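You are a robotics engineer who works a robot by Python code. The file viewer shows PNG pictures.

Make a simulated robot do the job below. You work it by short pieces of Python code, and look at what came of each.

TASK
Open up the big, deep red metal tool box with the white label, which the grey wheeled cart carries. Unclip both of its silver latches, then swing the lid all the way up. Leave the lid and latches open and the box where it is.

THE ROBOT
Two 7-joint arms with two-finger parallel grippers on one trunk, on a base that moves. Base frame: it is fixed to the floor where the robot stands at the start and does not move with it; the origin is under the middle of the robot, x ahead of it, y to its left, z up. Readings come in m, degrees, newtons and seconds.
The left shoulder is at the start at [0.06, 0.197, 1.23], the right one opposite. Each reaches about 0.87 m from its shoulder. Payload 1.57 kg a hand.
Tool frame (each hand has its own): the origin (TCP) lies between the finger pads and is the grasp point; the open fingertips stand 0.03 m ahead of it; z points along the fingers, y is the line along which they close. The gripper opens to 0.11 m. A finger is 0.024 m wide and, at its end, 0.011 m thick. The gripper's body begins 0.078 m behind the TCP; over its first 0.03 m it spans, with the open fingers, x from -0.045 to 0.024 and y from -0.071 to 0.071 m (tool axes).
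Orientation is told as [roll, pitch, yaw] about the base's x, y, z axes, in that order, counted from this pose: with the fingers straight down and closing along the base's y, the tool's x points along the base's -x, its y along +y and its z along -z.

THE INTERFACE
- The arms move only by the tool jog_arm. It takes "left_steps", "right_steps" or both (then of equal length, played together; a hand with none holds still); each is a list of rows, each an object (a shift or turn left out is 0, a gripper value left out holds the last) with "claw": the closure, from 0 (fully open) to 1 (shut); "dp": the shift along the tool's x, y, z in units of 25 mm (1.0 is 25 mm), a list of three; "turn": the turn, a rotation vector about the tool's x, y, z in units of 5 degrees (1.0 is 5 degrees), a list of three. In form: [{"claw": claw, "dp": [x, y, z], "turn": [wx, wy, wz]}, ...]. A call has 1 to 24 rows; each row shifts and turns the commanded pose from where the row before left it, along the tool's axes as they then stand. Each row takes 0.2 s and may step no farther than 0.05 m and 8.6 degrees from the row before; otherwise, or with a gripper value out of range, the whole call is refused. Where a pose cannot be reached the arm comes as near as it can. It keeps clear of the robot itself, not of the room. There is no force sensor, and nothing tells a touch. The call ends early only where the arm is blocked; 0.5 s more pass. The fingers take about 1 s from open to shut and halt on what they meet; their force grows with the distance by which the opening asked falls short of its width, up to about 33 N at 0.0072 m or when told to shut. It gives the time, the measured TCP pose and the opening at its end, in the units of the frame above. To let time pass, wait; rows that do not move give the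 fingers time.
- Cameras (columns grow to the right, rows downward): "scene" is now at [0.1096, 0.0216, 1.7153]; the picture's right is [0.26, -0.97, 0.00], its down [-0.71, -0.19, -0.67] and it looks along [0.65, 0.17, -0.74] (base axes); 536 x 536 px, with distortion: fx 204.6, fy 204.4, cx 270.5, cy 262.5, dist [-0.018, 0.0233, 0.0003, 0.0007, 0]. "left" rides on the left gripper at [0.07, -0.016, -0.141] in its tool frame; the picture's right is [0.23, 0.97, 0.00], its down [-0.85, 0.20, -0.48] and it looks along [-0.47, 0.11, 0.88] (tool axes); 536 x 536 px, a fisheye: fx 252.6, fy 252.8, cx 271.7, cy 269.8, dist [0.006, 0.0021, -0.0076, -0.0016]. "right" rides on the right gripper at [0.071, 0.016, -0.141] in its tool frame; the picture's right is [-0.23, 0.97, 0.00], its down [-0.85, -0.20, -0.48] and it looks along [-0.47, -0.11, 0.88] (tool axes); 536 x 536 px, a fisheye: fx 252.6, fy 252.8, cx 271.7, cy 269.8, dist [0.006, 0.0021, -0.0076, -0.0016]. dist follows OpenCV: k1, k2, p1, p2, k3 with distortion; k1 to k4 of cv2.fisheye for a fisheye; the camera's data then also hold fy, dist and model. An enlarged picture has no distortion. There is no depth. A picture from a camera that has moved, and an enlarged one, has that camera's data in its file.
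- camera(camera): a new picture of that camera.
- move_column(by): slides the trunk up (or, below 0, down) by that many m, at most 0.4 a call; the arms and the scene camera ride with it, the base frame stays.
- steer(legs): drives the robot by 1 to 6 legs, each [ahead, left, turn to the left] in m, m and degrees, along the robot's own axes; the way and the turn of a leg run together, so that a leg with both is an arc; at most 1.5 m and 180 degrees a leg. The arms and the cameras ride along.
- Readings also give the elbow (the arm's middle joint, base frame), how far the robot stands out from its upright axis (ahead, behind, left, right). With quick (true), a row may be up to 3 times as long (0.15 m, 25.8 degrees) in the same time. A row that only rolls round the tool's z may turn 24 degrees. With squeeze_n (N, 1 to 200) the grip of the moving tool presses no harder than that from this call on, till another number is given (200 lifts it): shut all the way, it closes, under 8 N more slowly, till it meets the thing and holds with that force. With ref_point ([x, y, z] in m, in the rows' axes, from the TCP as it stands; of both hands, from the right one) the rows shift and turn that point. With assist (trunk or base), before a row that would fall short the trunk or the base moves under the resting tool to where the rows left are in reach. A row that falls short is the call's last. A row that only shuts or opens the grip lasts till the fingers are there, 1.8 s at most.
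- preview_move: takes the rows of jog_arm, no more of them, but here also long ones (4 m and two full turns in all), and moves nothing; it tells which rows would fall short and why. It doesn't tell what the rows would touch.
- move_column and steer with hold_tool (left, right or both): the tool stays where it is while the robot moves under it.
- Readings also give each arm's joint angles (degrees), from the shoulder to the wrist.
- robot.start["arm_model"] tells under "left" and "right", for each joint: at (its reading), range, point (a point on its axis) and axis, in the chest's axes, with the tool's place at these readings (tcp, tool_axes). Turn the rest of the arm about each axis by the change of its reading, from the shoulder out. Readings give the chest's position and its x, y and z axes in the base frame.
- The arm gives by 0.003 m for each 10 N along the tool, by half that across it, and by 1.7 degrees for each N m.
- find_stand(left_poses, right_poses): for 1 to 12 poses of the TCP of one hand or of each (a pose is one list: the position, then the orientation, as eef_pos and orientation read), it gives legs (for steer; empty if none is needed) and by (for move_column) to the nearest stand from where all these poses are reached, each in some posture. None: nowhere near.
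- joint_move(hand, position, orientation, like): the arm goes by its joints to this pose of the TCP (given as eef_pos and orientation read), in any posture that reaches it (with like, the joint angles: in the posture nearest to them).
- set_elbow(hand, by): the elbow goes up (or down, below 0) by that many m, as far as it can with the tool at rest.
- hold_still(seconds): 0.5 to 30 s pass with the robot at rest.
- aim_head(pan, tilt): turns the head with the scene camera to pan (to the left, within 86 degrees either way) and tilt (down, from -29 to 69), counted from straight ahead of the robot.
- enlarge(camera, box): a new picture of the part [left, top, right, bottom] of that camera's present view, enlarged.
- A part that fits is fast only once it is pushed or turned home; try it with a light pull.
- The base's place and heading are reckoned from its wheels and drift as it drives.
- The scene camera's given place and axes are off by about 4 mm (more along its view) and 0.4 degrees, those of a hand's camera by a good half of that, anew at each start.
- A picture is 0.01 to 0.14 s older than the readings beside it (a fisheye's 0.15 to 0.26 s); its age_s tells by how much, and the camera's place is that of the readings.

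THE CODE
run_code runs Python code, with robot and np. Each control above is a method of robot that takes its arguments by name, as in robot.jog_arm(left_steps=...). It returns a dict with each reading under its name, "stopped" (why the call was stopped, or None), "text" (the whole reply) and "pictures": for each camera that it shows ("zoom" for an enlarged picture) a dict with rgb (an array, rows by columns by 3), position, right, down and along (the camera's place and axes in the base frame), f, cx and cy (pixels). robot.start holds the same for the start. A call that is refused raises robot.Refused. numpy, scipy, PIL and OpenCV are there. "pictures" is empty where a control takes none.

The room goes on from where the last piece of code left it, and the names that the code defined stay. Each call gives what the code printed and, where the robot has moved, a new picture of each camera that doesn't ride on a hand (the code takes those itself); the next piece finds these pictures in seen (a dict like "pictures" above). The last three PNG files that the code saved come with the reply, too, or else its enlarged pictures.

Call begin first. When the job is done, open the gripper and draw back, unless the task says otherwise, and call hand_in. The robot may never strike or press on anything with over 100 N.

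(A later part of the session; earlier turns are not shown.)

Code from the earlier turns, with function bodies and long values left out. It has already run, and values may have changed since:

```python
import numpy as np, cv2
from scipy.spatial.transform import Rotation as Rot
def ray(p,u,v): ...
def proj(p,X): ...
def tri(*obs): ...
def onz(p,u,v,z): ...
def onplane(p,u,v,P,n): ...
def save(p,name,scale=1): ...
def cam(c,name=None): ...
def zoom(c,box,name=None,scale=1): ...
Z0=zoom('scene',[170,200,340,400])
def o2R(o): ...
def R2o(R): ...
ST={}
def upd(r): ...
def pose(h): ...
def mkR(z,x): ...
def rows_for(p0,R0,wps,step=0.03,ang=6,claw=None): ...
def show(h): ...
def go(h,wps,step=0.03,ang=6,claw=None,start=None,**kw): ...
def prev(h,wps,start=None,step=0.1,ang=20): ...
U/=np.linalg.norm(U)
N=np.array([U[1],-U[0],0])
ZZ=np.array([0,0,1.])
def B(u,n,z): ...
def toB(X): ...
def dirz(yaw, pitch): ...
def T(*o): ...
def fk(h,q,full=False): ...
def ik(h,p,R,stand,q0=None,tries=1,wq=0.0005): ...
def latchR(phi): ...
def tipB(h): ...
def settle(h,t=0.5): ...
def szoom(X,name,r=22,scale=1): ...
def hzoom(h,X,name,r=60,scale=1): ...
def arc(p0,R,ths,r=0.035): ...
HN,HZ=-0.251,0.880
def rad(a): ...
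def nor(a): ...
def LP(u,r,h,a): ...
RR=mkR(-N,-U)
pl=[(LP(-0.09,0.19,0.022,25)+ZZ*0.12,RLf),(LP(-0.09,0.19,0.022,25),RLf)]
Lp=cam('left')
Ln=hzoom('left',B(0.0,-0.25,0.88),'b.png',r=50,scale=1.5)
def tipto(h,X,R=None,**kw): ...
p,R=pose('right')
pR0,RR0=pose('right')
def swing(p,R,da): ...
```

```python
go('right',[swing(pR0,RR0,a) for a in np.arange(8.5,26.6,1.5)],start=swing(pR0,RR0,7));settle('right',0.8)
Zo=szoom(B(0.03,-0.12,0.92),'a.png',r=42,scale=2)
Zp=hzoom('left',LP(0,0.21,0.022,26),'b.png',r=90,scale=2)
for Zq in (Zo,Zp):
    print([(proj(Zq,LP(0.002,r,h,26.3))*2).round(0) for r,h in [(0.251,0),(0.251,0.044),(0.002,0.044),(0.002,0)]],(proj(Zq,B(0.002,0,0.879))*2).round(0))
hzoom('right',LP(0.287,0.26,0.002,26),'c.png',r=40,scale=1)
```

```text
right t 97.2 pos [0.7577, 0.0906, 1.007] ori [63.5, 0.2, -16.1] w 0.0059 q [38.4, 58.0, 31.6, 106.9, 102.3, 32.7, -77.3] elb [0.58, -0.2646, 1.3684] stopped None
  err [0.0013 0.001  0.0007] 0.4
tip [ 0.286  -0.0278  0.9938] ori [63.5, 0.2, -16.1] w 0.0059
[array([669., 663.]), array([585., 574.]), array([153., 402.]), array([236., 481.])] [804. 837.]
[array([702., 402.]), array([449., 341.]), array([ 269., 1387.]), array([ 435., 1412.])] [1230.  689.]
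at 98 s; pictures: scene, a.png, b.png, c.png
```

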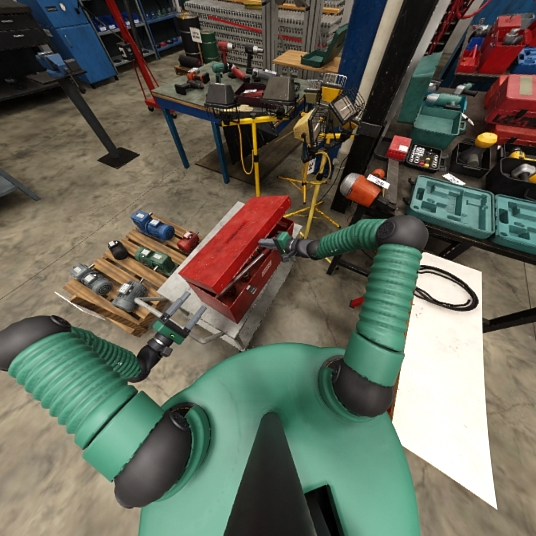

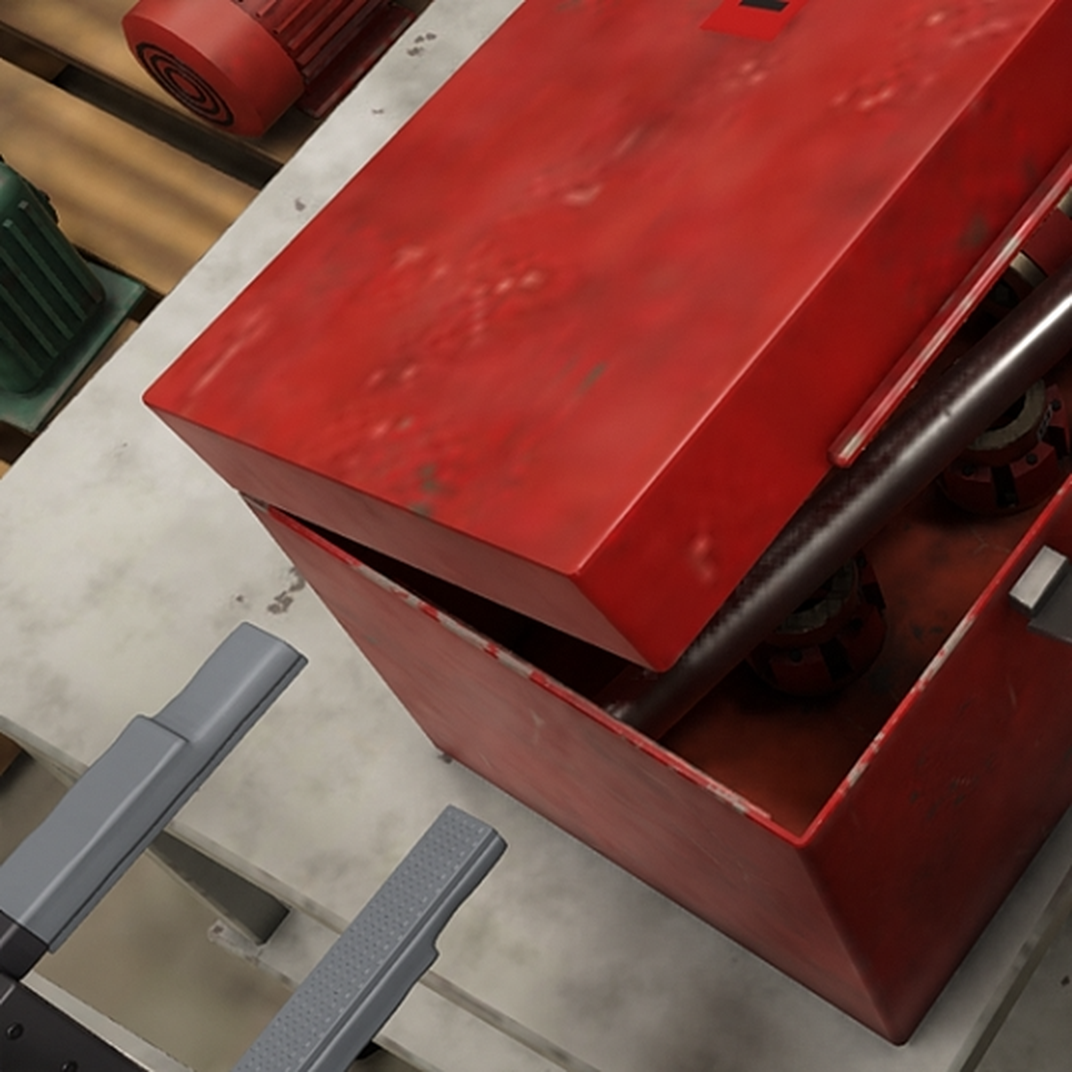

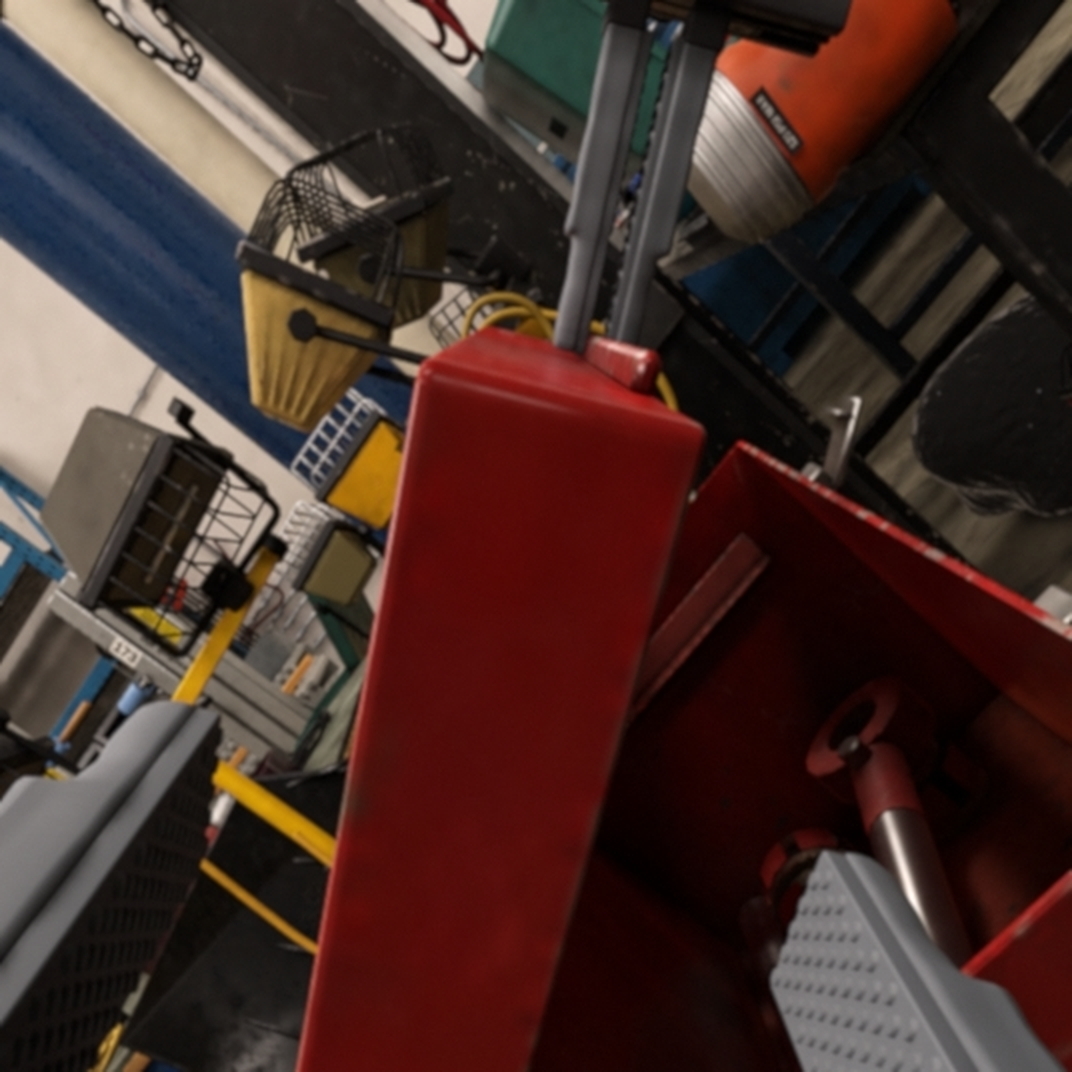

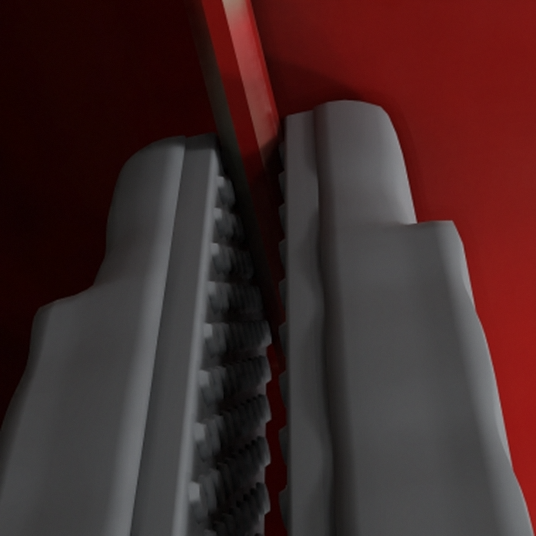

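```python
T((Zo,578/2,574/2),(Zp,422/2,368/2));T((Zo,660/2,671/2),(Zp,703/2,428/2))
for nm,uv in [('ftop',(578,574)),('fbot',(660,671)),('btop',(143,400)),('bbot',(241,492)),('rim front',(805,846)),('floor front',(900,1046))]:
    print(nm,toB(onplane(Zo,uv[0]/2,uv[1]/2,B(0.0,0,0),U)))
for nm,uv in [('ftop',(420,368)),('fbot',(705,428)),('top edge',(299,1070)),('bot edge',(530,1070))]:
    X=onplane(Zp,uv[0]/2,uv[1]/2,B(0.0,0,0),U);d=X-B(0,HN,HZ)
    print(nm,toB(X),'r,h',d@rad(26.5),d@nor(26.5))
```

```text
[0.498  0.2182 1.0308] [ 0.001  -0.0495  1.0308] [0.0022, 0.0022]
[0.4904 0.1984 0.9885] [-0.0007 -0.0284  0.9885] [0.0006, 0.0006]
ftop [ 0.     -0.0451  1.0346]
fbot [-0.     -0.0294  0.9846]
btop [ 0.     -0.2698  0.9236]
bbot [ 0.     -0.2461  0.8786]
rim front [-0.      0.0017  0.8773]
floor front [ 0.     -0.0012  0.6295]
ftop [ 0.     -0.0516  1.032 ] r,h 0.246280732447092 0.04707378728284974
fbot [ 0.     -0.0287  0.9884] r,h 0.24731995524538114 -0.0022086278826377584
top edge [ 0.     -0.1805  0.9698] r,h 0.10314711955345937 0.048940772039440694
bot edge [-0.     -0.1487  0.9298] r,h 0.1137988810184374 -0.001110036713722643
at 98 s; pictures: none, as the robot has not moved
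```

```python
A0=26.5
RLf=mkR(U,rad(A0))
go('left',[(LP(-0.05,0.19,0.023,A0),RLf)],step=0.015,claw=0.27);settle('left')
go('left',[(LP(0.003,0.19,0.023,A0),RLf)],step=0.01);settle('left')
def lidc(h,a):
    p,R=pose(h);d=p-B(0,HN,HZ);return np.array([d@U,d@rad(a),d@nor(a)])
print(lidc('left',A0))
szoom(B(0.0,-0.10,0.96),'a.png',r=36,scale=1.5);hzoom('left',LP(0,0.2,0.022,26),'b.png',r=110,scale=1.5)
```

```text
left t 99.6 pos [0.4583, 0.2719, 0.9841] ori [-90.0, 26.3, 73.9] w 0.08 q [36.6, 71.2, 2.5, 122.7, 98.4, 89.8, -78.0] elb [0.2277, 0.3782, 1.2978] stopped None
  err [-0.0027 -0.0008 -0.0013] 0.44
tip [-0.0223 -0.0898  0.9841] ori [-90.0, 26.3, 73.9] w 0.08
left t 101.7 pos [0.5116, 0.2583, 0.9892] ori [-90.1, 26.5, 73.2] w 0.08 q [32.3, 70.8, 8.3, 120.2, 105.1, 85.4, -76.1] elb [0.252, 0.3662, 1.2994] stopped None
  err [-0.0002  0.0007  0.0038] 0.27
tip [ 0.0323 -0.0917  0.9892] ori [-90.0, 26.5, 73.2] w 0.08
[0.0023 0.1912 0.0267]
at 102 s; pictures: scene, a.png, b.png
```

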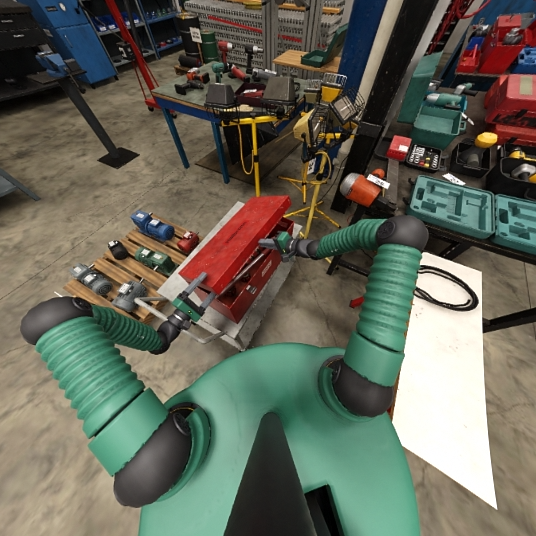

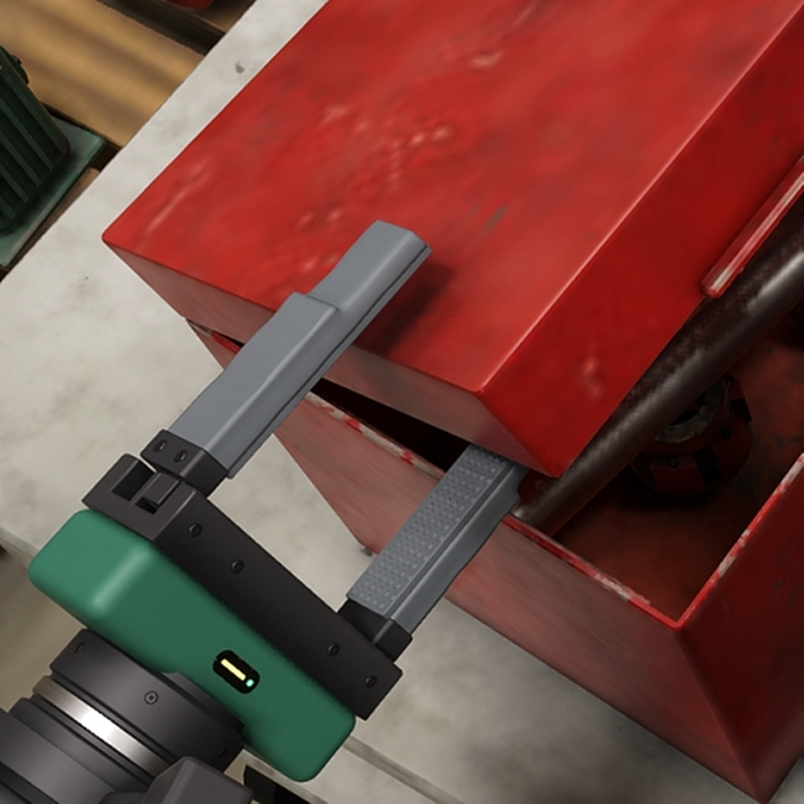

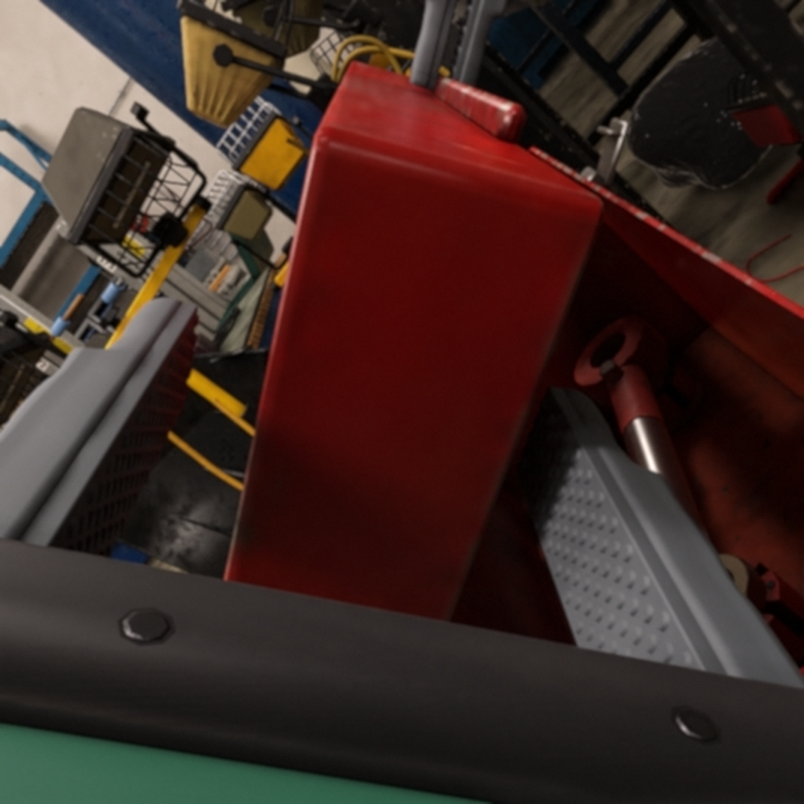

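```python
p,R=pose('left')
go('left',[(p-nor(A0)*0.0035,R)]);settle('left');print(lidc('left',A0))
upd(robot.jog_arm(left_steps=[{'claw':1.0}],squeeze_n=16));settle('left',0.8);print(lidc('left',A0));print(tipB('right'),ST['right_width'])
pL0,RL0=pose('left')
r=prev('left',[swing(pL0,RL0,a) for a in np.arange(8,97,8)])
szoom(B(0.0,-0.10,0.96),'a.png',r=36,scale=1.5);hzoom('left',LP(0,0.2,0.022,26),'b.png',r=110,scale=1)
```

```text
left t 102.7 pos [0.5103, 0.256, 0.9859] ori [-90.1, 26.5, 73.2] w 0.08 q [32.3, 71.4, 8.2, 120.0, 105.0, 85.5, -76.6] elb [0.2508, 0.3672, 1.2927] stopped None
  err [-0.0006 -0.0009 -0.0002] 0.1
tip [ 0.032  -0.089   0.9859] ori [-90.0, 26.5, 73.2] w 0.08
[0.002  0.1921 0.0225]
tip [ 0.0332 -0.089   0.9857] ori [-90.1, 26.2, 73.3] w 0.0502
[0.0032 0.1921 0.0223]
[ 0.2855 -0.0265  0.9925] 0.0059
12 every row is in reach
at 106 s; pictures: scene, a.png, b.png
```

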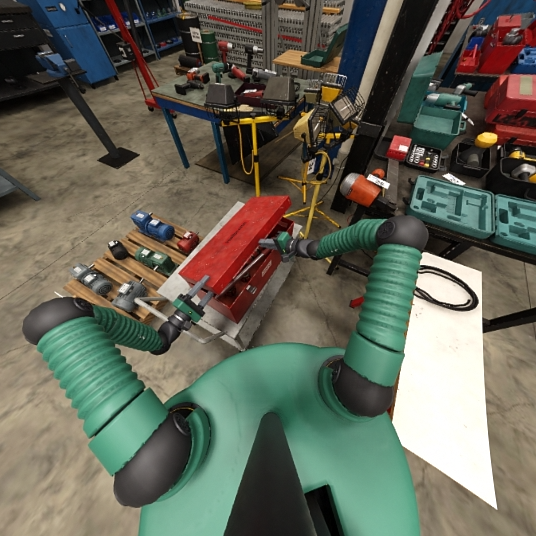

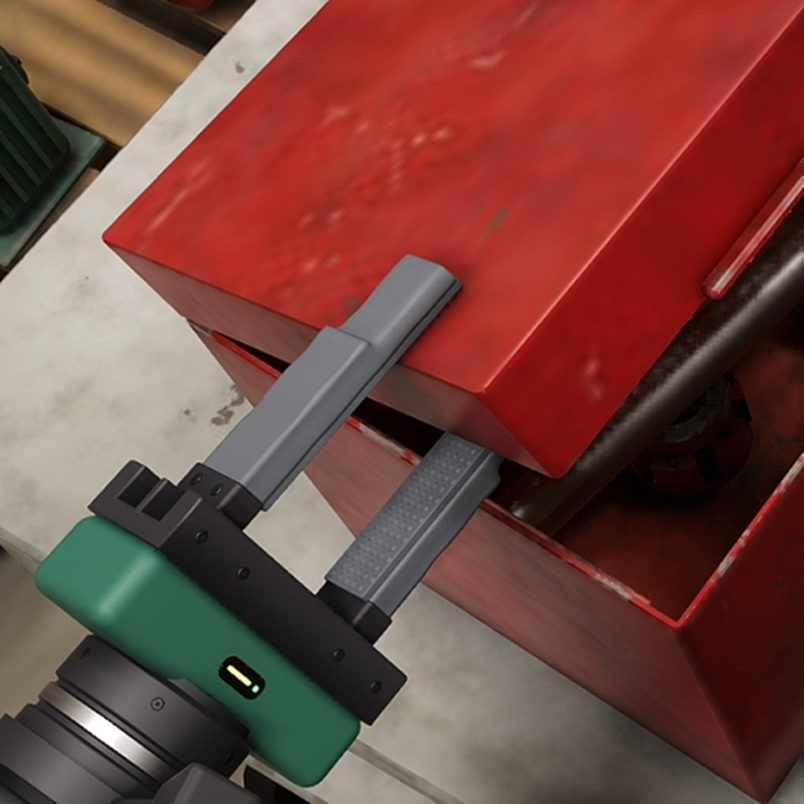

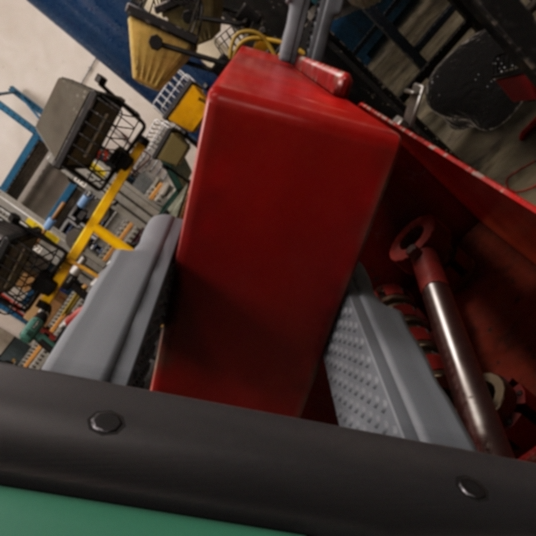

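```python
upd(robot.jog_arm(right_steps=[{'claw':0.75}]))
p,R=pose('right')
go('right',[(p-R[:,2]*0.03,R)],step=0.01)
print(lidc('left',A0),ST['left_width'])
go('right',[(p-R[:,2]*0.06+N*0.05+U*0.03,R)],step=0.02)
print(lidc('left',A0),ST['left_width'])
go('left',[swing(pL0,RL0,a) for a in np.arange(2,34.1,2)],start=(pL0,RL0));settle('left')
print(lidc('left',A0+34))
Zq1=szoom(B(0.1,-0.12,0.92),'a.png',r=60,scale=2);hzoom('left',LP(0,0.2,0.022,A0+34),'b.png',r=110,scale=1)
print([(proj(Zq1,B(0,n,z))*2).round(0) for n,z in [(0.0017,0.8773),(-0.0012,0.6295),(-0.2461,0.8786)]])
```

```text
right t 107.6 pos [0.7509, 0.062, 1.0182] ori [63.6, -0.1, -16.5] w 0.0281 q [42.0, 54.5, 31.1, 111.3, 100.7, 34.7, -77.0] elb [0.5664, -0.2785, 1.3853] stopped None
  err [ 0.0005 -0.0002 -0.0013] 0.0
[0.0022 0.1913 0.0205] 0.0502
right t 109.0 pos [0.7552, -0.0217, 1.0349] ori [63.6, -0.1, -16.5] w 0.0281 q [50.5, 49.6, 26.3, 113.6, 86.4, 42.2, -67.9] elb [0.5455, -0.3196, 1.4086] stopped None
  err [-0.0022 -0.0017  0.002 ] 0.0
[0.0022 0.1913 0.0205] 0.0502
left t 112.8 pos [0.5355, 0.3359, 1.0583] ori [-90.4, 59.7, 72.9] w 0.0507 q [36.4, 59.8, 9.6, 112.5, 100.7, 80.6, -24.1] elb [0.2246, 0.361, 1.3595] stopped None
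  err [-0.0005 -0.0028  0.0001] 0.53
tip [ 0.0335 -0.1731  1.0585] ori [-90.4, 59.7, 72.9] w 0.0507
[0.0035 0.1936 0.0201]
[array([633., 859.]), array([ 701., 1000.]), array([241., 613.])]
at 113 s; pictures: scene, a.png, b.png
```

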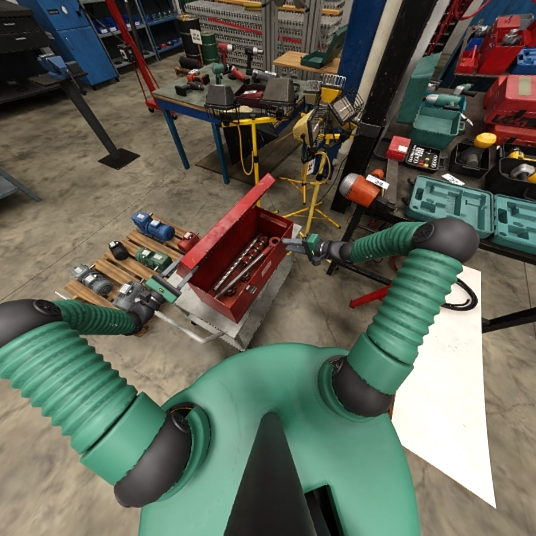

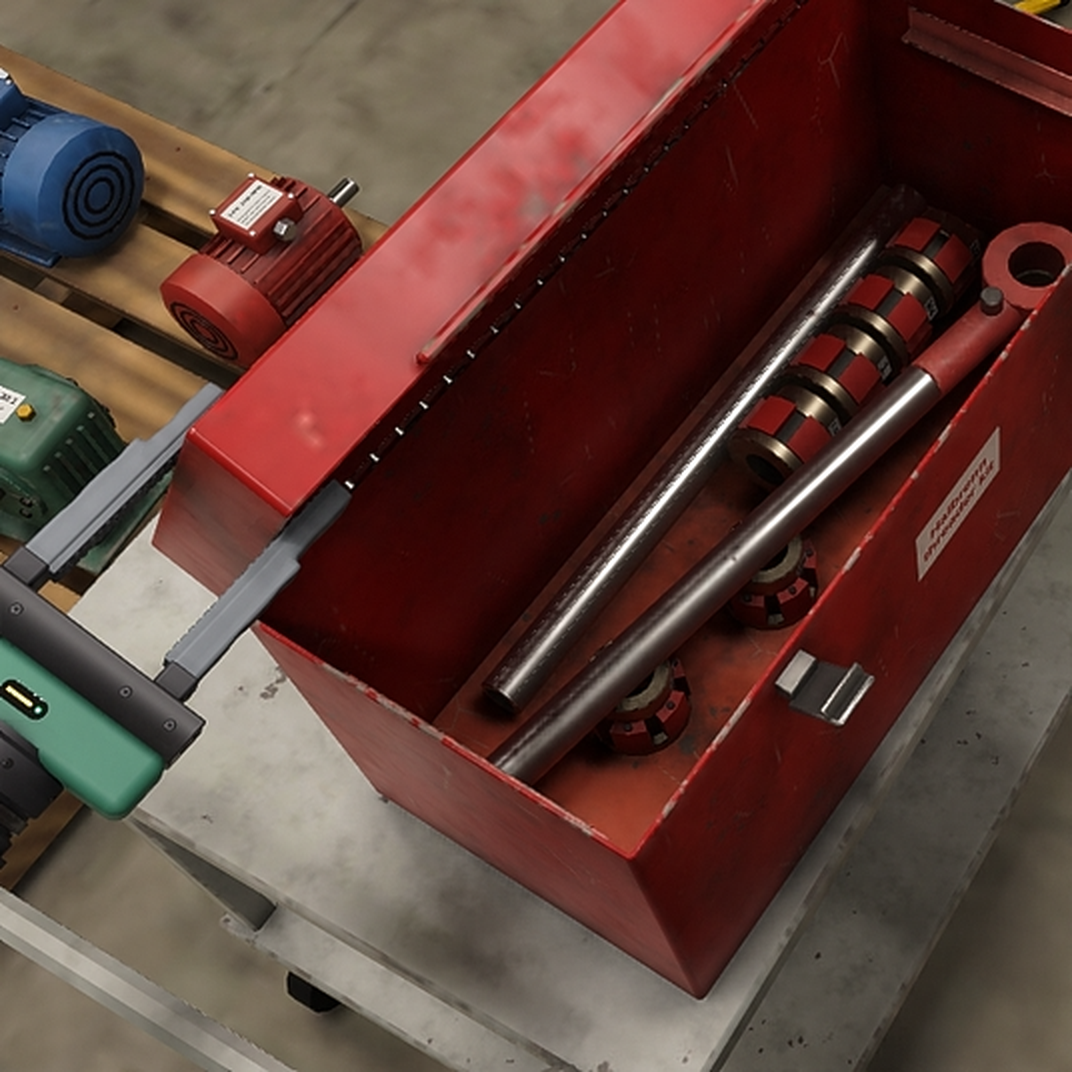

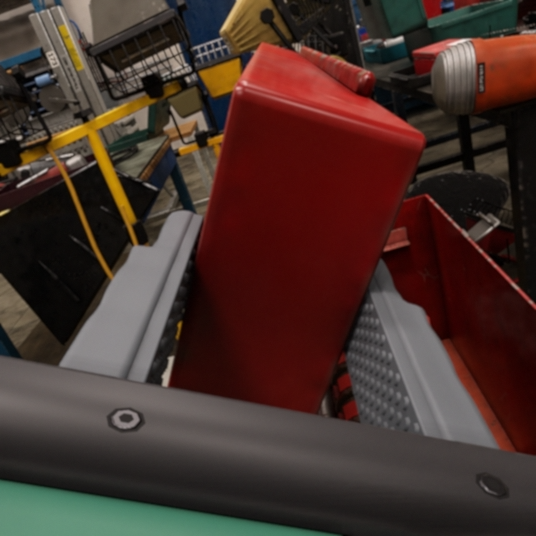

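```python
cur=34
def lswing(to,st=2):
    global cur
    n=max(1,int(np.ceil(abs(to-cur)/st)))
    wps=[swing(pL0,RL0,a) for a in np.linspace(cur,to,n+1)[1:]]
    rows=rows_for(*swing(pL0,RL0,cur),wps)
    r=upd(robot.jog_arm(left_steps=rows))
    if r['stopped']: print(r['stopped'])
    cur=to
    upd(robot.hold_still(seconds=0.5))
    c=lidc('left',A0+cur);print('cmd',A0+cur,'u,r,h',c,'ori',ST['left_orientation'],'w',ST['left_width'])
    return c,r['stopped']
def rimshift():
    Z=szoom(B(0.0,0.0,0.877),None,r=22)
    c=proj(Z,B(0.0,0.0017,0.8773))
    return Z,c
Zr0,c0=rimshift()
def boxmove():
    Z,c=rimshift()
    x,y=int(c0[0]),int(c0[1])
    tpl=cv2.cvtColor(Zr0['rgb'],cv2.COLOR_RGB2GRAY)[y-30:y+120,x-60:x+110].astype(np.float32)
    m=cv2.matchTemplate(cv2.cvtColor(Z['rgb'],cv2.COLOR_RGB2GRAY).astype(np.float32),tpl,cv2.TM_CCOEFF_NORMED)
    _,v,_,loc=cv2.minMaxLoc(m)
    d=(np.array(loc)+[60,30]-[x,y])-(c-c0)
    print('   rim shift px',d.round(1),'mm',round(np.linalg.norm(d)/Z['f']*950,1),round(v,2));return np.linalg.norm(d)/Z['f']*950
lswing(59.5);boxmove()
Zq2=szoom(B(0.1,-0.15,0.95),'a.png',r=70,scale=1.5)
```

```text
cmd 86.0 u,r,h [0.0027 0.1955 0.0271] ori [-93.5, 85.2, 69.8] w 0.0508
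   rim shift px [-0.2 -0.1] mm 0.1 0.99
at 117 s; pictures: scene, a.png
```

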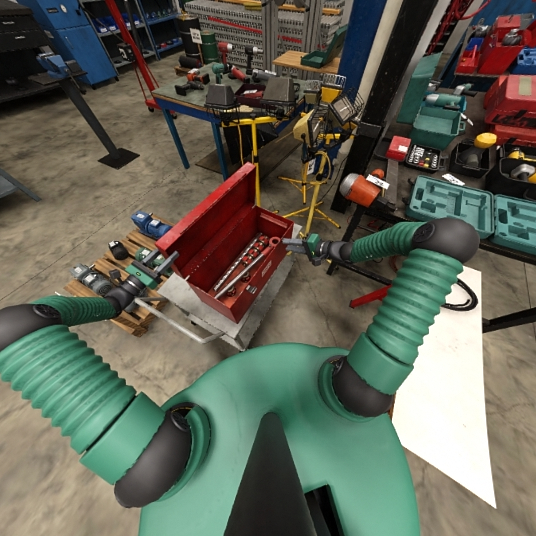

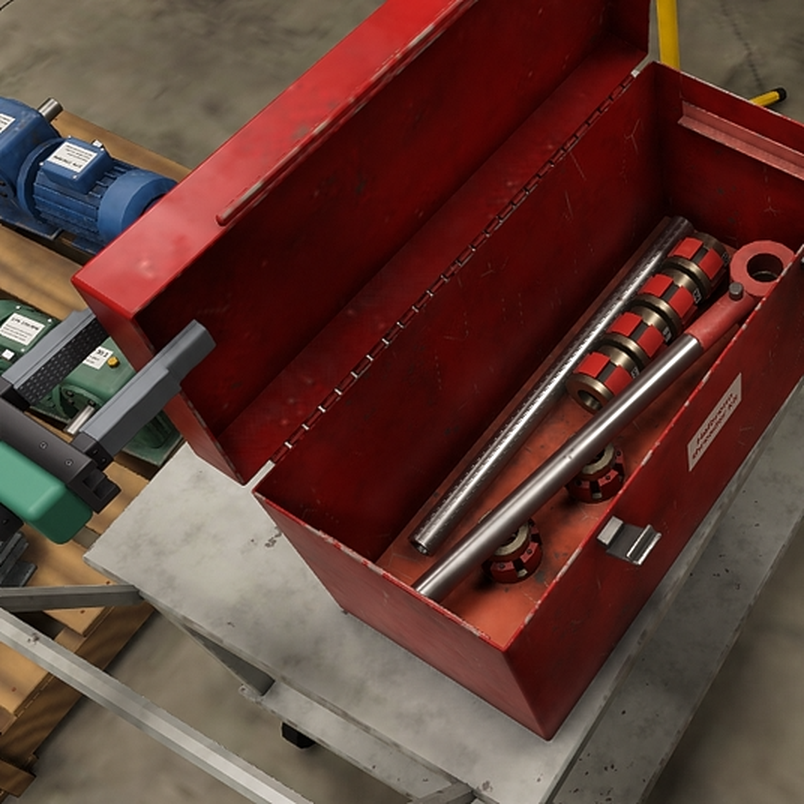

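```python
cmd=swing(pL0,RL0,cur)
p,R=pose('left')
newc=(cmd[0]+(p-cmd[0])*np.array([0.8,0.8,1.0]),cmd[1])
go('left',[newc],start=cmd)
HN=-0.255
pL0,RL0=newc;A0=86.0;cur=0
settle('left');h0=lidc('left',A0)[2];print(lidc('left',A0))
for k in range(1,8):
    c,s=lswing(3*k,1.5);m=boxmove()
    if s or c[2]<h0-0.005 or m>1.5: break
Zq2=szoom(B(0.1,-0.15,0.95),'a.png',r=70,scale=1.5)
```

```text
left t 117.2 pos [0.5614, 0.4256, 1.076] ori [-90.5, 86.0, 72.7] w 0.0508 q [38.3, 62.4, 9.6, 93.6, 95.6, 78.4, 18.8] elb [0.2199, 0.3704, 1.3446] stopped None
  err [ 0.0009  0.0028 -0.0009] 0.45
tip [ 0.0328 -0.2661  1.076 ] ori [-90.3, 85.8, 73.0] w 0.0508
[0.0028 0.1947 0.0248]
cmd 89.0 u,r,h [0.0028 0.1959 0.0244] ori [-87.2, 88.5, 76.2] w 0.0507
   rim shift px [-0.1 -0. ] mm 0.0 0.99
cmd 92.0 u,r,h [0.0017 0.1969 0.0249] ori [91.6, 88.6, -105.1] w 0.0503
   rim shift px [-0.5 -0.8] mm 0.3 0.99
cmd 95.0 u,r,h [0.0038 0.1965 0.0253] ori [91.0, 85.5, -105.5] w 0.0503
   rim shift px [-0.3 -0.4] mm 0.2 0.99
cmd 98.0 u,r,h [0.0031 0.1969 0.026 ] ori [91.6, 82.7, -105.0] w 0.0503
   rim shift px [-0.2 -0.6] mm 0.3 0.99
cmd 101.0 u,r,h [0.002  0.1973 0.0262] ori [91.0, 79.7, -105.5] w 0.0502
   rim shift px [ 0.1 -0.6] mm 0.2 0.99
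cmd 104.0 u,r,h [0.0034 0.1972 0.0273] ori [90.8, 76.8, -105.7] w 0.0502
   rim shift px [ 0.3 -0. ] mm 0.1 0.99
cmd 107.0 u,r,h [0.0019 0.1971 0.0273] ori [90.6, 73.7, -105.9] w 0.0501
   rim shift px [-0.2 -0.2] mm 0.1 0.99
at 126 s; pictures: scene, a.png
```

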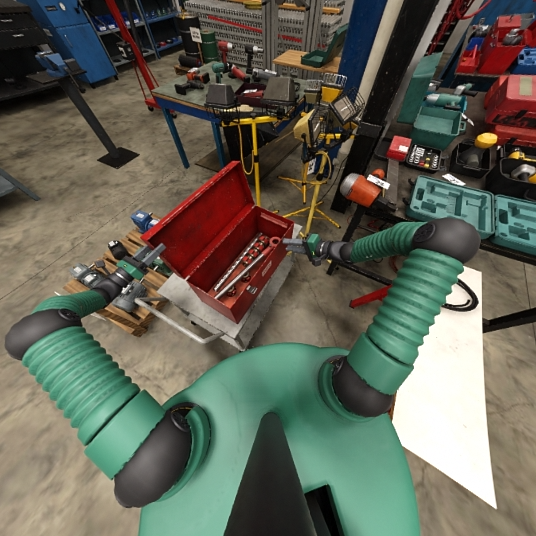

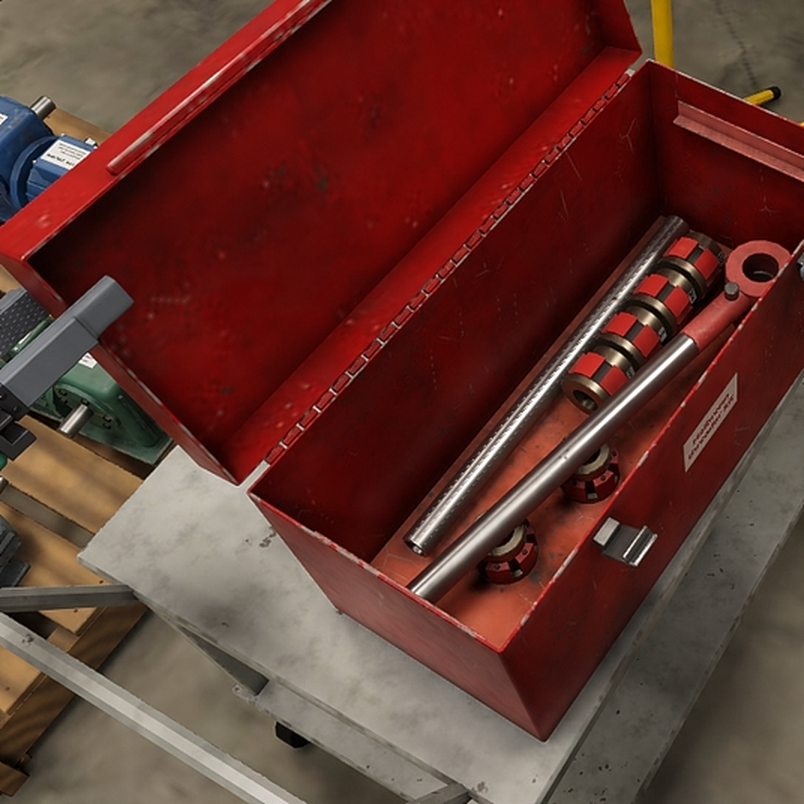

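```python
h0=lidc('left',A0+cur)[2]
for k in range(7):
    c,s=lswing(cur+2.5,1.25);m=boxmove()
    if s or c[2]<h0-0.004 or m>1.5 or ST['left_width']>0.053: break
show('left')
Zq2=szoom(B(0.1,-0.2,0.95),'a.png',r=80,scale=1.5)
```

```text
cmd 109.5 u,r,h [0.0032 0.1958 0.0291] ori [90.7, 71.1, -105.8] w 0.0501
   rim shift px [ 0.3 -0.6] mm 0.3 0.99
cmd 112.0 u,r,h [0.0028 0.1978 0.028 ] ori [91.0, 68.7, -105.4] w 0.0501
   rim shift px [ 0.6 -0.2] mm 0.2 0.99
cmd 114.5 u,r,h [0.0029 0.1978 0.0286] ori [90.6, 66.1, -105.6] w 0.0499
   rim shift px [-1.4 -0.8] mm 0.6 0.98
cmd 117.0 u,r,h [0.0032 0.198  0.0284] ori [90.4, 63.7, -106.0] w 0.0499
   rim shift px [-1.  -0.7] mm 0.5 0.98
cmd 119.5 u,r,h [0.0024 0.1979 0.0297] ori [90.6, 61.1, -105.7] w 0.0497
   rim shift px [-1.  -0.8] mm 0.5 0.98
cmd 122.0 u,r,h [0.0026 0.1975 0.0306] ori [90.2, 58.3, -106.2] w 0.0499
   rim shift px [-0.4 -0.3] mm 0.2 0.98
cmd 124.5 u,r,h [0.0029 0.1991 0.0296] ori [90.4, 56.2, -105.8] w 0.0498
   rim shift px [-0.6 -0.9] mm 0.4 0.98
left t 135.0 pos [0.5971, 0.5462, 1.0273] ori [90.4, 56.2, -105.8] w 0.0498 q [36.7, 88.3, 8.1, 42.7, 89.2, 79.2, 82.0] elb [0.2336, 0.3844, 1.2084] stopped None
at 135 s; pictures: scene, a.png
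```

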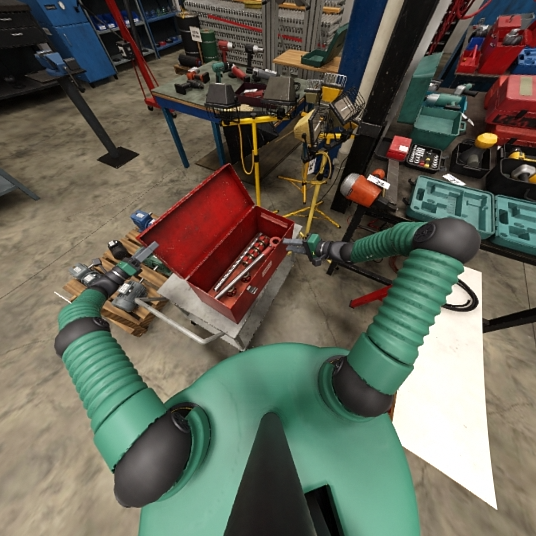

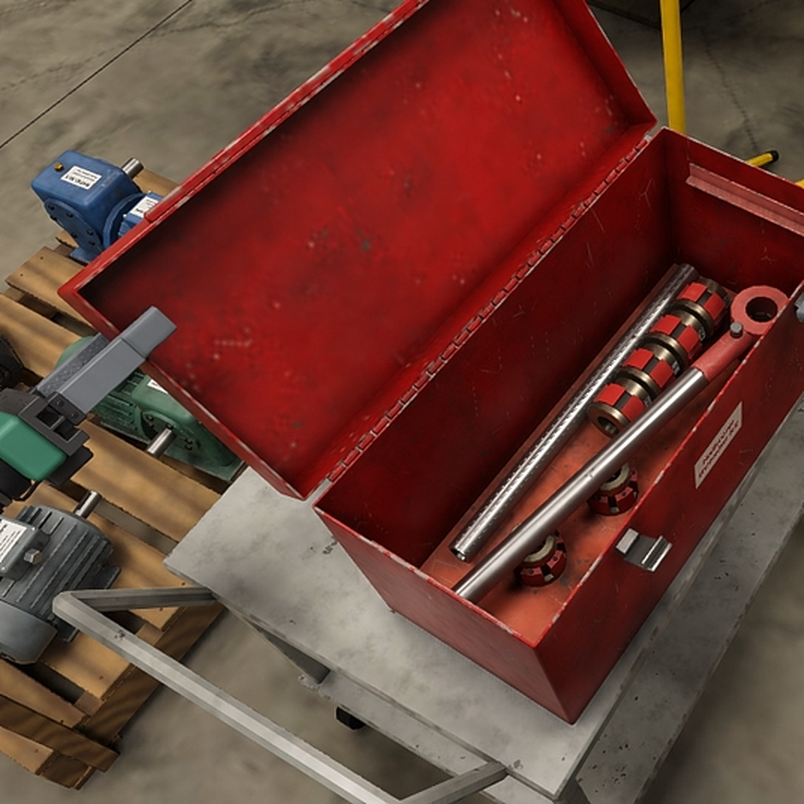

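```python
r=prev('left',[swing(pL0,RL0,a) for a in np.arange(cur+2.5,cur+56,2.5)],start=swing(pL0,RL0,cur))
print('handle corners',toB(tri((Zq2,60/1.5,603/1.5),(Z0,30,317))[0]),tri((Zq2,60/1.5,603/1.5),(Z0,30,317))[1],toB(onz(Zq2,60/1.5,603/1.5,0.78)))
print(toB(onz(Zq2,165/1.5,565/1.5,0.62)))
for stand in [(0.156,-0.1045,30,1.228),(0.156,-0.1045,30,1.12),(0.08,-0.02,30,1.228),(0.06,0.0,20,1.228)]:
    q=ST['left_joint angles']
    for a in (124.5,135,150,165,180):
        p,R=swing(pL0,RL0,a-A0)
        q,e,el=ik('left',p,R,stand,q0=q);print(stand,a,q.round(0),round(e,3),toB(el).round(2))
```

```text
22 left hand would fall short: row 4, 5, 6, 7, 8, 9, 10, 11, 12, 13, 14, 15, 16, 17, 18, 19, 20, 21, 22 (row 4: the arm is stretched; short by 0.008 m and 2.0 degrees; no clear posture reaches the last pose from here; it does with the base 0.071 m ahead and 0.071 to the left and the trunk moved by -0.15; with assist the robot looks for a place from which the rows are in reach)
handle corners [-0.1805 -0.4307  0.7961] [0.0001, 0.0001] [-0.1809 -0.4434  0.78  ]
[-0.0924 -0.5056  0.62  ]
(0.156, -0.1045, 30, 1.228) 124.5 [37. 89.  8. 41. 89. 80. 84.] 0.0 [-0.3  -0.13  1.2 ]
(0.156, -0.1045, 30, 1.228) 135 [ 34. 104.   4.  13.  90.  79. 107.] 0.088 [-0.29 -0.11  1.12]
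(0.156, -0.1045, 30, 1.228) 150 [ 34. 107.   4.  13.  92.  74. 119.] 0.351 [-0.29 -0.1   1.1 ]
(0.156, -0.1045, 30, 1.228) 165 [ 34. 110.   3.  13.  94.  69. 131.] 0.571 [-0.29 -0.1   1.09]
(0.156, -0.1045, 30, 1.228) 180 [ 33. 114.   3.  13.  95.  65. 142.] 0.739 [-0.29 -0.09  1.07]
(0.156, -0.1045, 30, 1.12) 124.5 [38. 71.  8. 57. 89. 78. 86.] 0.0 [-0.3  -0.12  1.19]
(0.156, -0.1045, 30, 1.12) 135 [ 37.  82.   7.  39.  88.  79. 103.] 0.0 [-0.3  -0.13  1.13]
(0.156, -0.1045, 30, 1.12) 150 [ 35.  98.   4.  13.  90.  78. 128.] 0.122 [-0.29 -0.12  1.04]
(0.156, -0.1045, 30, 1.12) 165 [ 35. 102.   3.  13.  91.  75. 139.] 0.299 [-0.29 -0.11  1.02]
(0.156, -0.1045, 30, 1.12) 180 [ 34. 106.   3.  13.  93.  72. 150.] 0.422 [-0.29 -0.11  1.  ]
(0.08, -0.02, 30, 1.228) 124.5 [29. 82. 13. 58. 95. 70. 71.] 0.0 [-0.35 -0.18  1.24]
(0.08, -0.02, 30, 1.228) 135 [27. 93. 11. 40. 93. 71. 90.] 0.0 [-0.34 -0.17  1.18]
(0.08, -0.02, 30, 1.228) 150 [ 25. 108.   6.  13.  94.  69. 117.] 0.154 [-0.34 -0.15  1.1 ]
(0.08, -0.02, 30, 1.228) 165 [ 24. 111.   6.  13.  97.  65. 128.] 0.379 [-0.34 -0.14  1.08]
(0.08, -0.02, 30, 1.228) 180 [ 24. 115.   6.  13.  99.  61. 139.] 0.557 [-0.34 -0.13  1.07]
(0.06, 0.0, 20, 1.228) 124.5 [ 39.  77.  11.  70. 100.  72.  64.] 0.0 [-0.34 -0.21  1.26]
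(0.06, 0.0, 20, 1.228) 135 [38. 85. 10. 56. 97. 73. 81.] 0.0 [-0.34 -0.21  1.22]
(0.06, 0.0, 20, 1.228) 150 [ 36. 104.   7.  25.  95.  73. 109.] 0.0 [-0.33 -0.19  1.12]
(0.06, 0.0, 20, 1.228) 165 [ 34. 113.   5.  13.  97.  69. 127.] 0.206 [-0.33 -0.17  1.08]
(0.06, 0.0, 20, 1.228) 180 [ 34. 116.   5.  13.  99.  66. 138.] 0.387 [-0.34 -0.16  1.06]
at 135 s; pictures: scene
```

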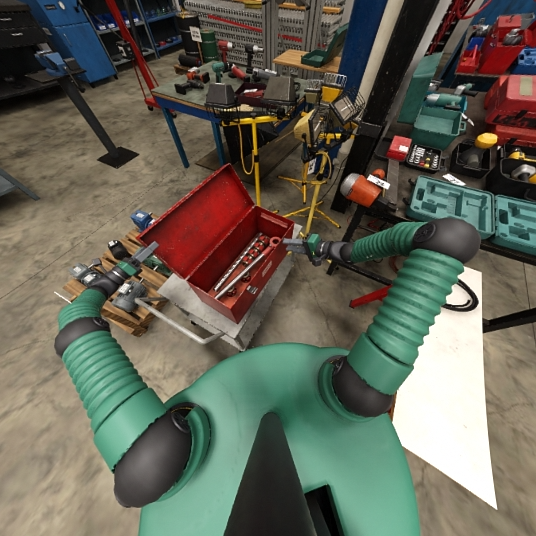

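```python
h0=lidc('left',A0+cur)[2]
for k in range(3):
    c,s=lswing(cur+1.7,0.9);m=boxmove()
    if s or c[2]<h0-0.004 or m>1.5 or ST['left_width']>0.053: break
show('left')
```

```text
cmd 126.2 u,r,h [0.0034 0.1973 0.03  ] ori [90.2, 54.4, -106.1] w 0.0498
   rim shift px [-0.  -0.2] mm 0.1 0.98
cmd 127.9 u,r,h [0.003  0.1976 0.0303] ori [90.0, 52.6, -106.4] w 0.0501
   rim shift px [ 0.2 -0.4] mm 0.2 0.98
cmd 129.60000000000002 u,r,h [0.0026 0.1984 0.0262] ori [90.1, 51.6, -106.1] w 0.0501
   rim shift px [0.6 0.8] mm 0.4 0.98
left t 138.6 pos [0.5996, 0.5554, 1.0162] ori [90.1, 51.6, -106.1] w 0.0501 q [35.7, 96.4, 7.6, 27.4, 88.1, 79.7, 93.9] elb [0.2359, 0.3723, 1.1614] stopped None
at 139 s; pictures: scene, 310_zoom.png, 314_zoom.png, 318_zoom.png
```

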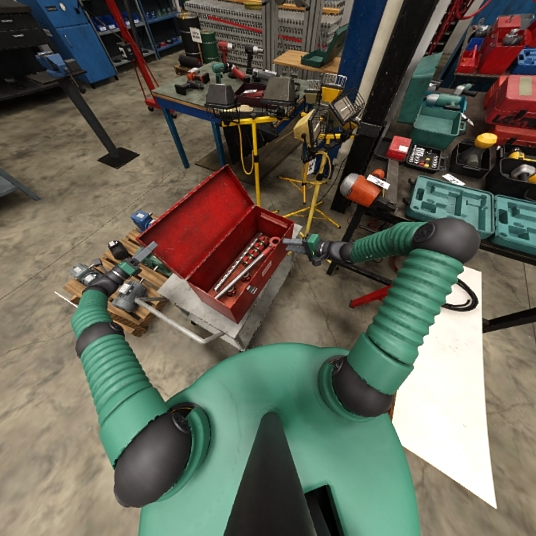

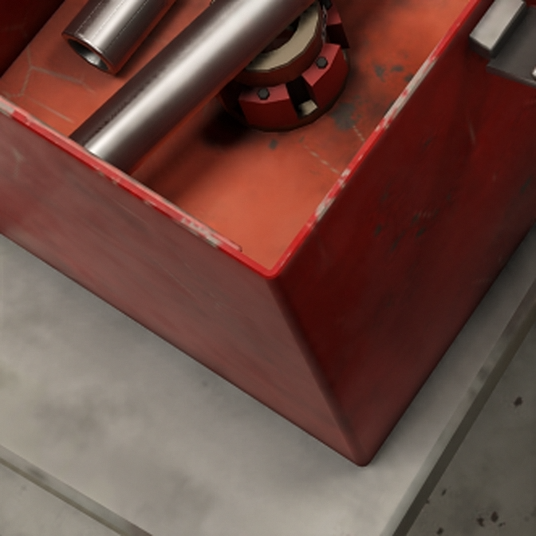

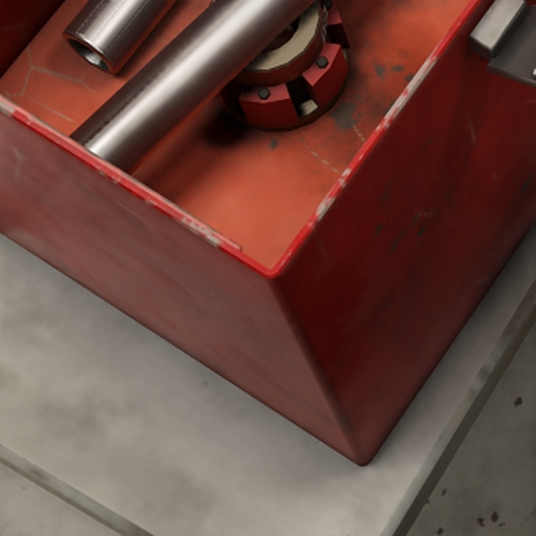

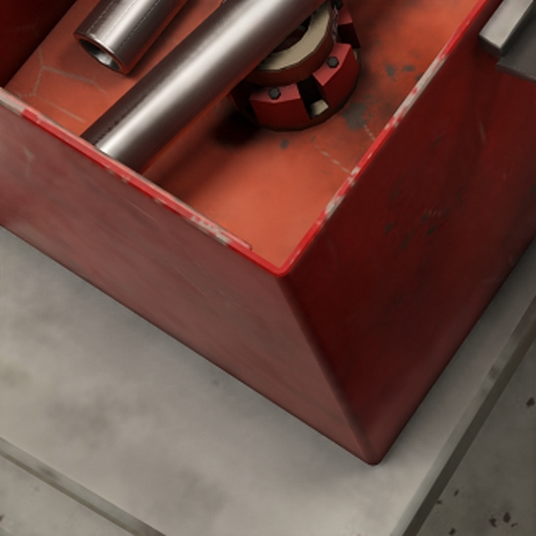

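```python
Xc=LP(0.574,0.255,0.0,128.5)
Za_=szoom(Xc,'a.png',r=22)
upd(robot.jog_arm(left_steps=[{'claw':1-0.055/0.11}]))
upd(robot.jog_arm(left_steps=[{'claw':1-0.061/0.11}]));settle('left',1.5);print(lidc('left',A0+cur))
Zb_=szoom(Xc,'b.png',r=22)
Zc_=hzoom('left',LP(0,0.2,0.025,128.5),'c.png',r=80,scale=1.5)
print(proj(Za_,Xc),proj(Zb_,Xc))
```

```text
tip [ 0.0327 -0.3976  1.0122] ori [90.2, 50.3, -106.6] w 0.061
[0.0027 0.1928 0.0258]
[278.4712 278.2773] [275.4616 268.8859]
at 142 s; pictures: scene, a.png, b.png, c.png
```

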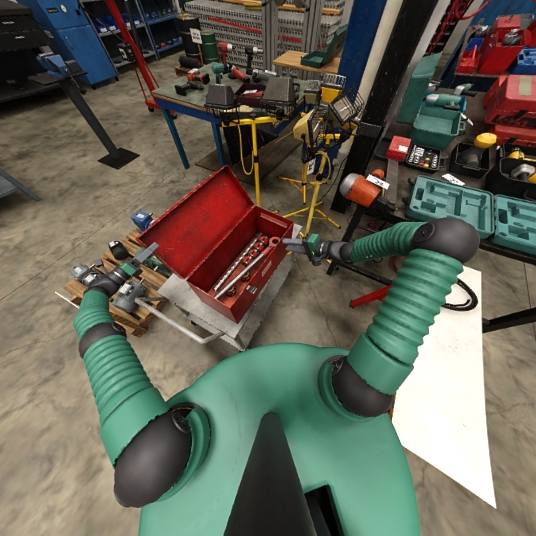

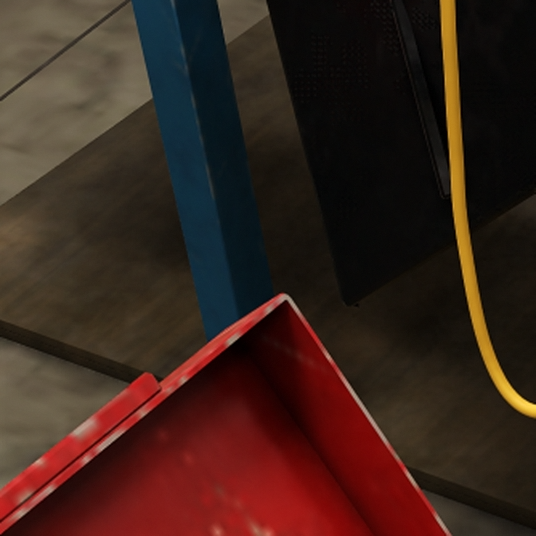

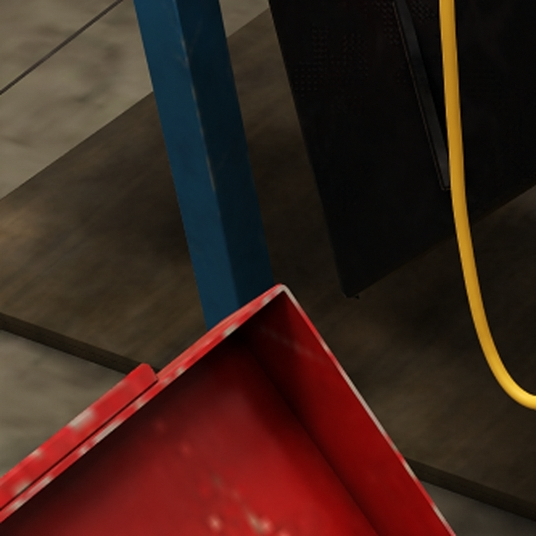

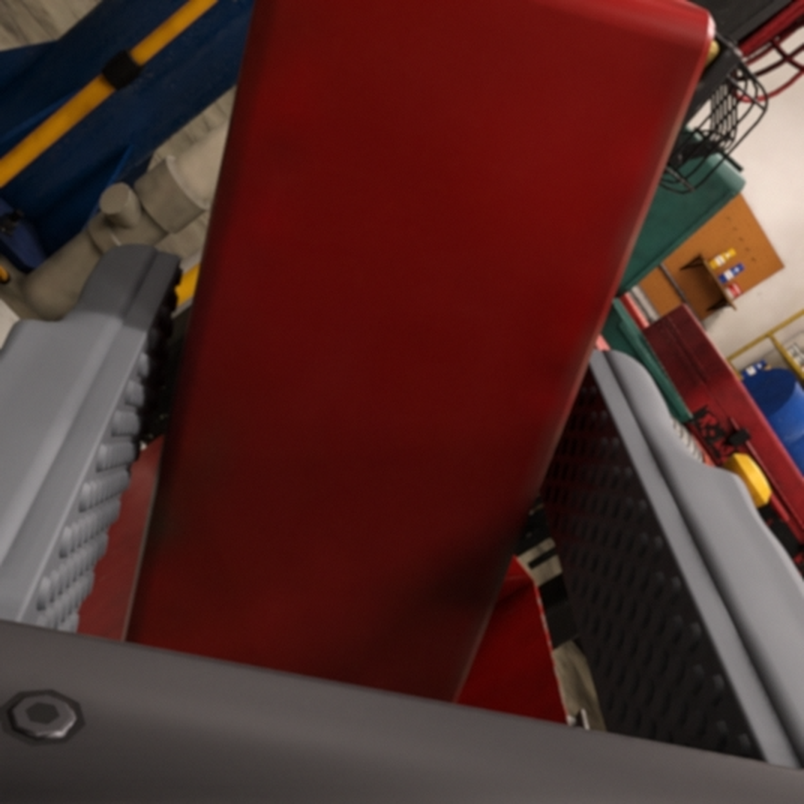

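```python
A1=A0+cur
p,R=pose('left')
go('left',[(p-rad(A1)*0.025,R)],step=0.008);settle('left');print(lidc('left',A1))
p,R=pose('left');c=lidc('left',A1)
go('left',[(p+nor(A1)*(0.0362-c[2]),R)],step=0.002);settle('left');print(lidc('left',A1));boxmove()
Zb2=szoom(Xc,'b.png',r=22);print(proj(Zb2,Xc))
Zc_=hzoom('left',LP(0,0.18,0.025,128.5),'c.png',r=80,scale=1.5)
```

```text
left t 143.1 pos [0.5949, 0.5357, 0.9938] ori [90.2, 50.3, -106.5] w 0.061 q [36.2, 95.1, 8.3, 35.5, 88.2, 79.7, 88.5] elb [0.2347, 0.3781, 1.1683] stopped None
  err [ 0.0009 -0.0006  0.001 ] 0.1
tip [ 0.034  -0.3812  0.9938] ori [90.2, 50.3, -106.6] w 0.061
[0.004  0.1681 0.0249]
left t 147.4 pos [0.5953, 0.5416, 0.9884] ori [90.2, 50.6, -106.6] w 0.0619 q [35.0, 100.3, 6.0, 24.4, 89.6, 80.7, 94.2] elb [0.2322, 0.368, 1.137] stopped None
  err [-0.0023 -0.0023  0.0019] 0.3
tip [ 0.0324 -0.3871  0.9885] ori [90.2, 50.6, -106.6] w 0.0619
[0.0024 0.1678 0.0328]
   rim shift px [0.8 1.4] mm 0.6 0.98
[271.2102 273.6509]
at 148 s; pictures: scene, b.png, c.png
```

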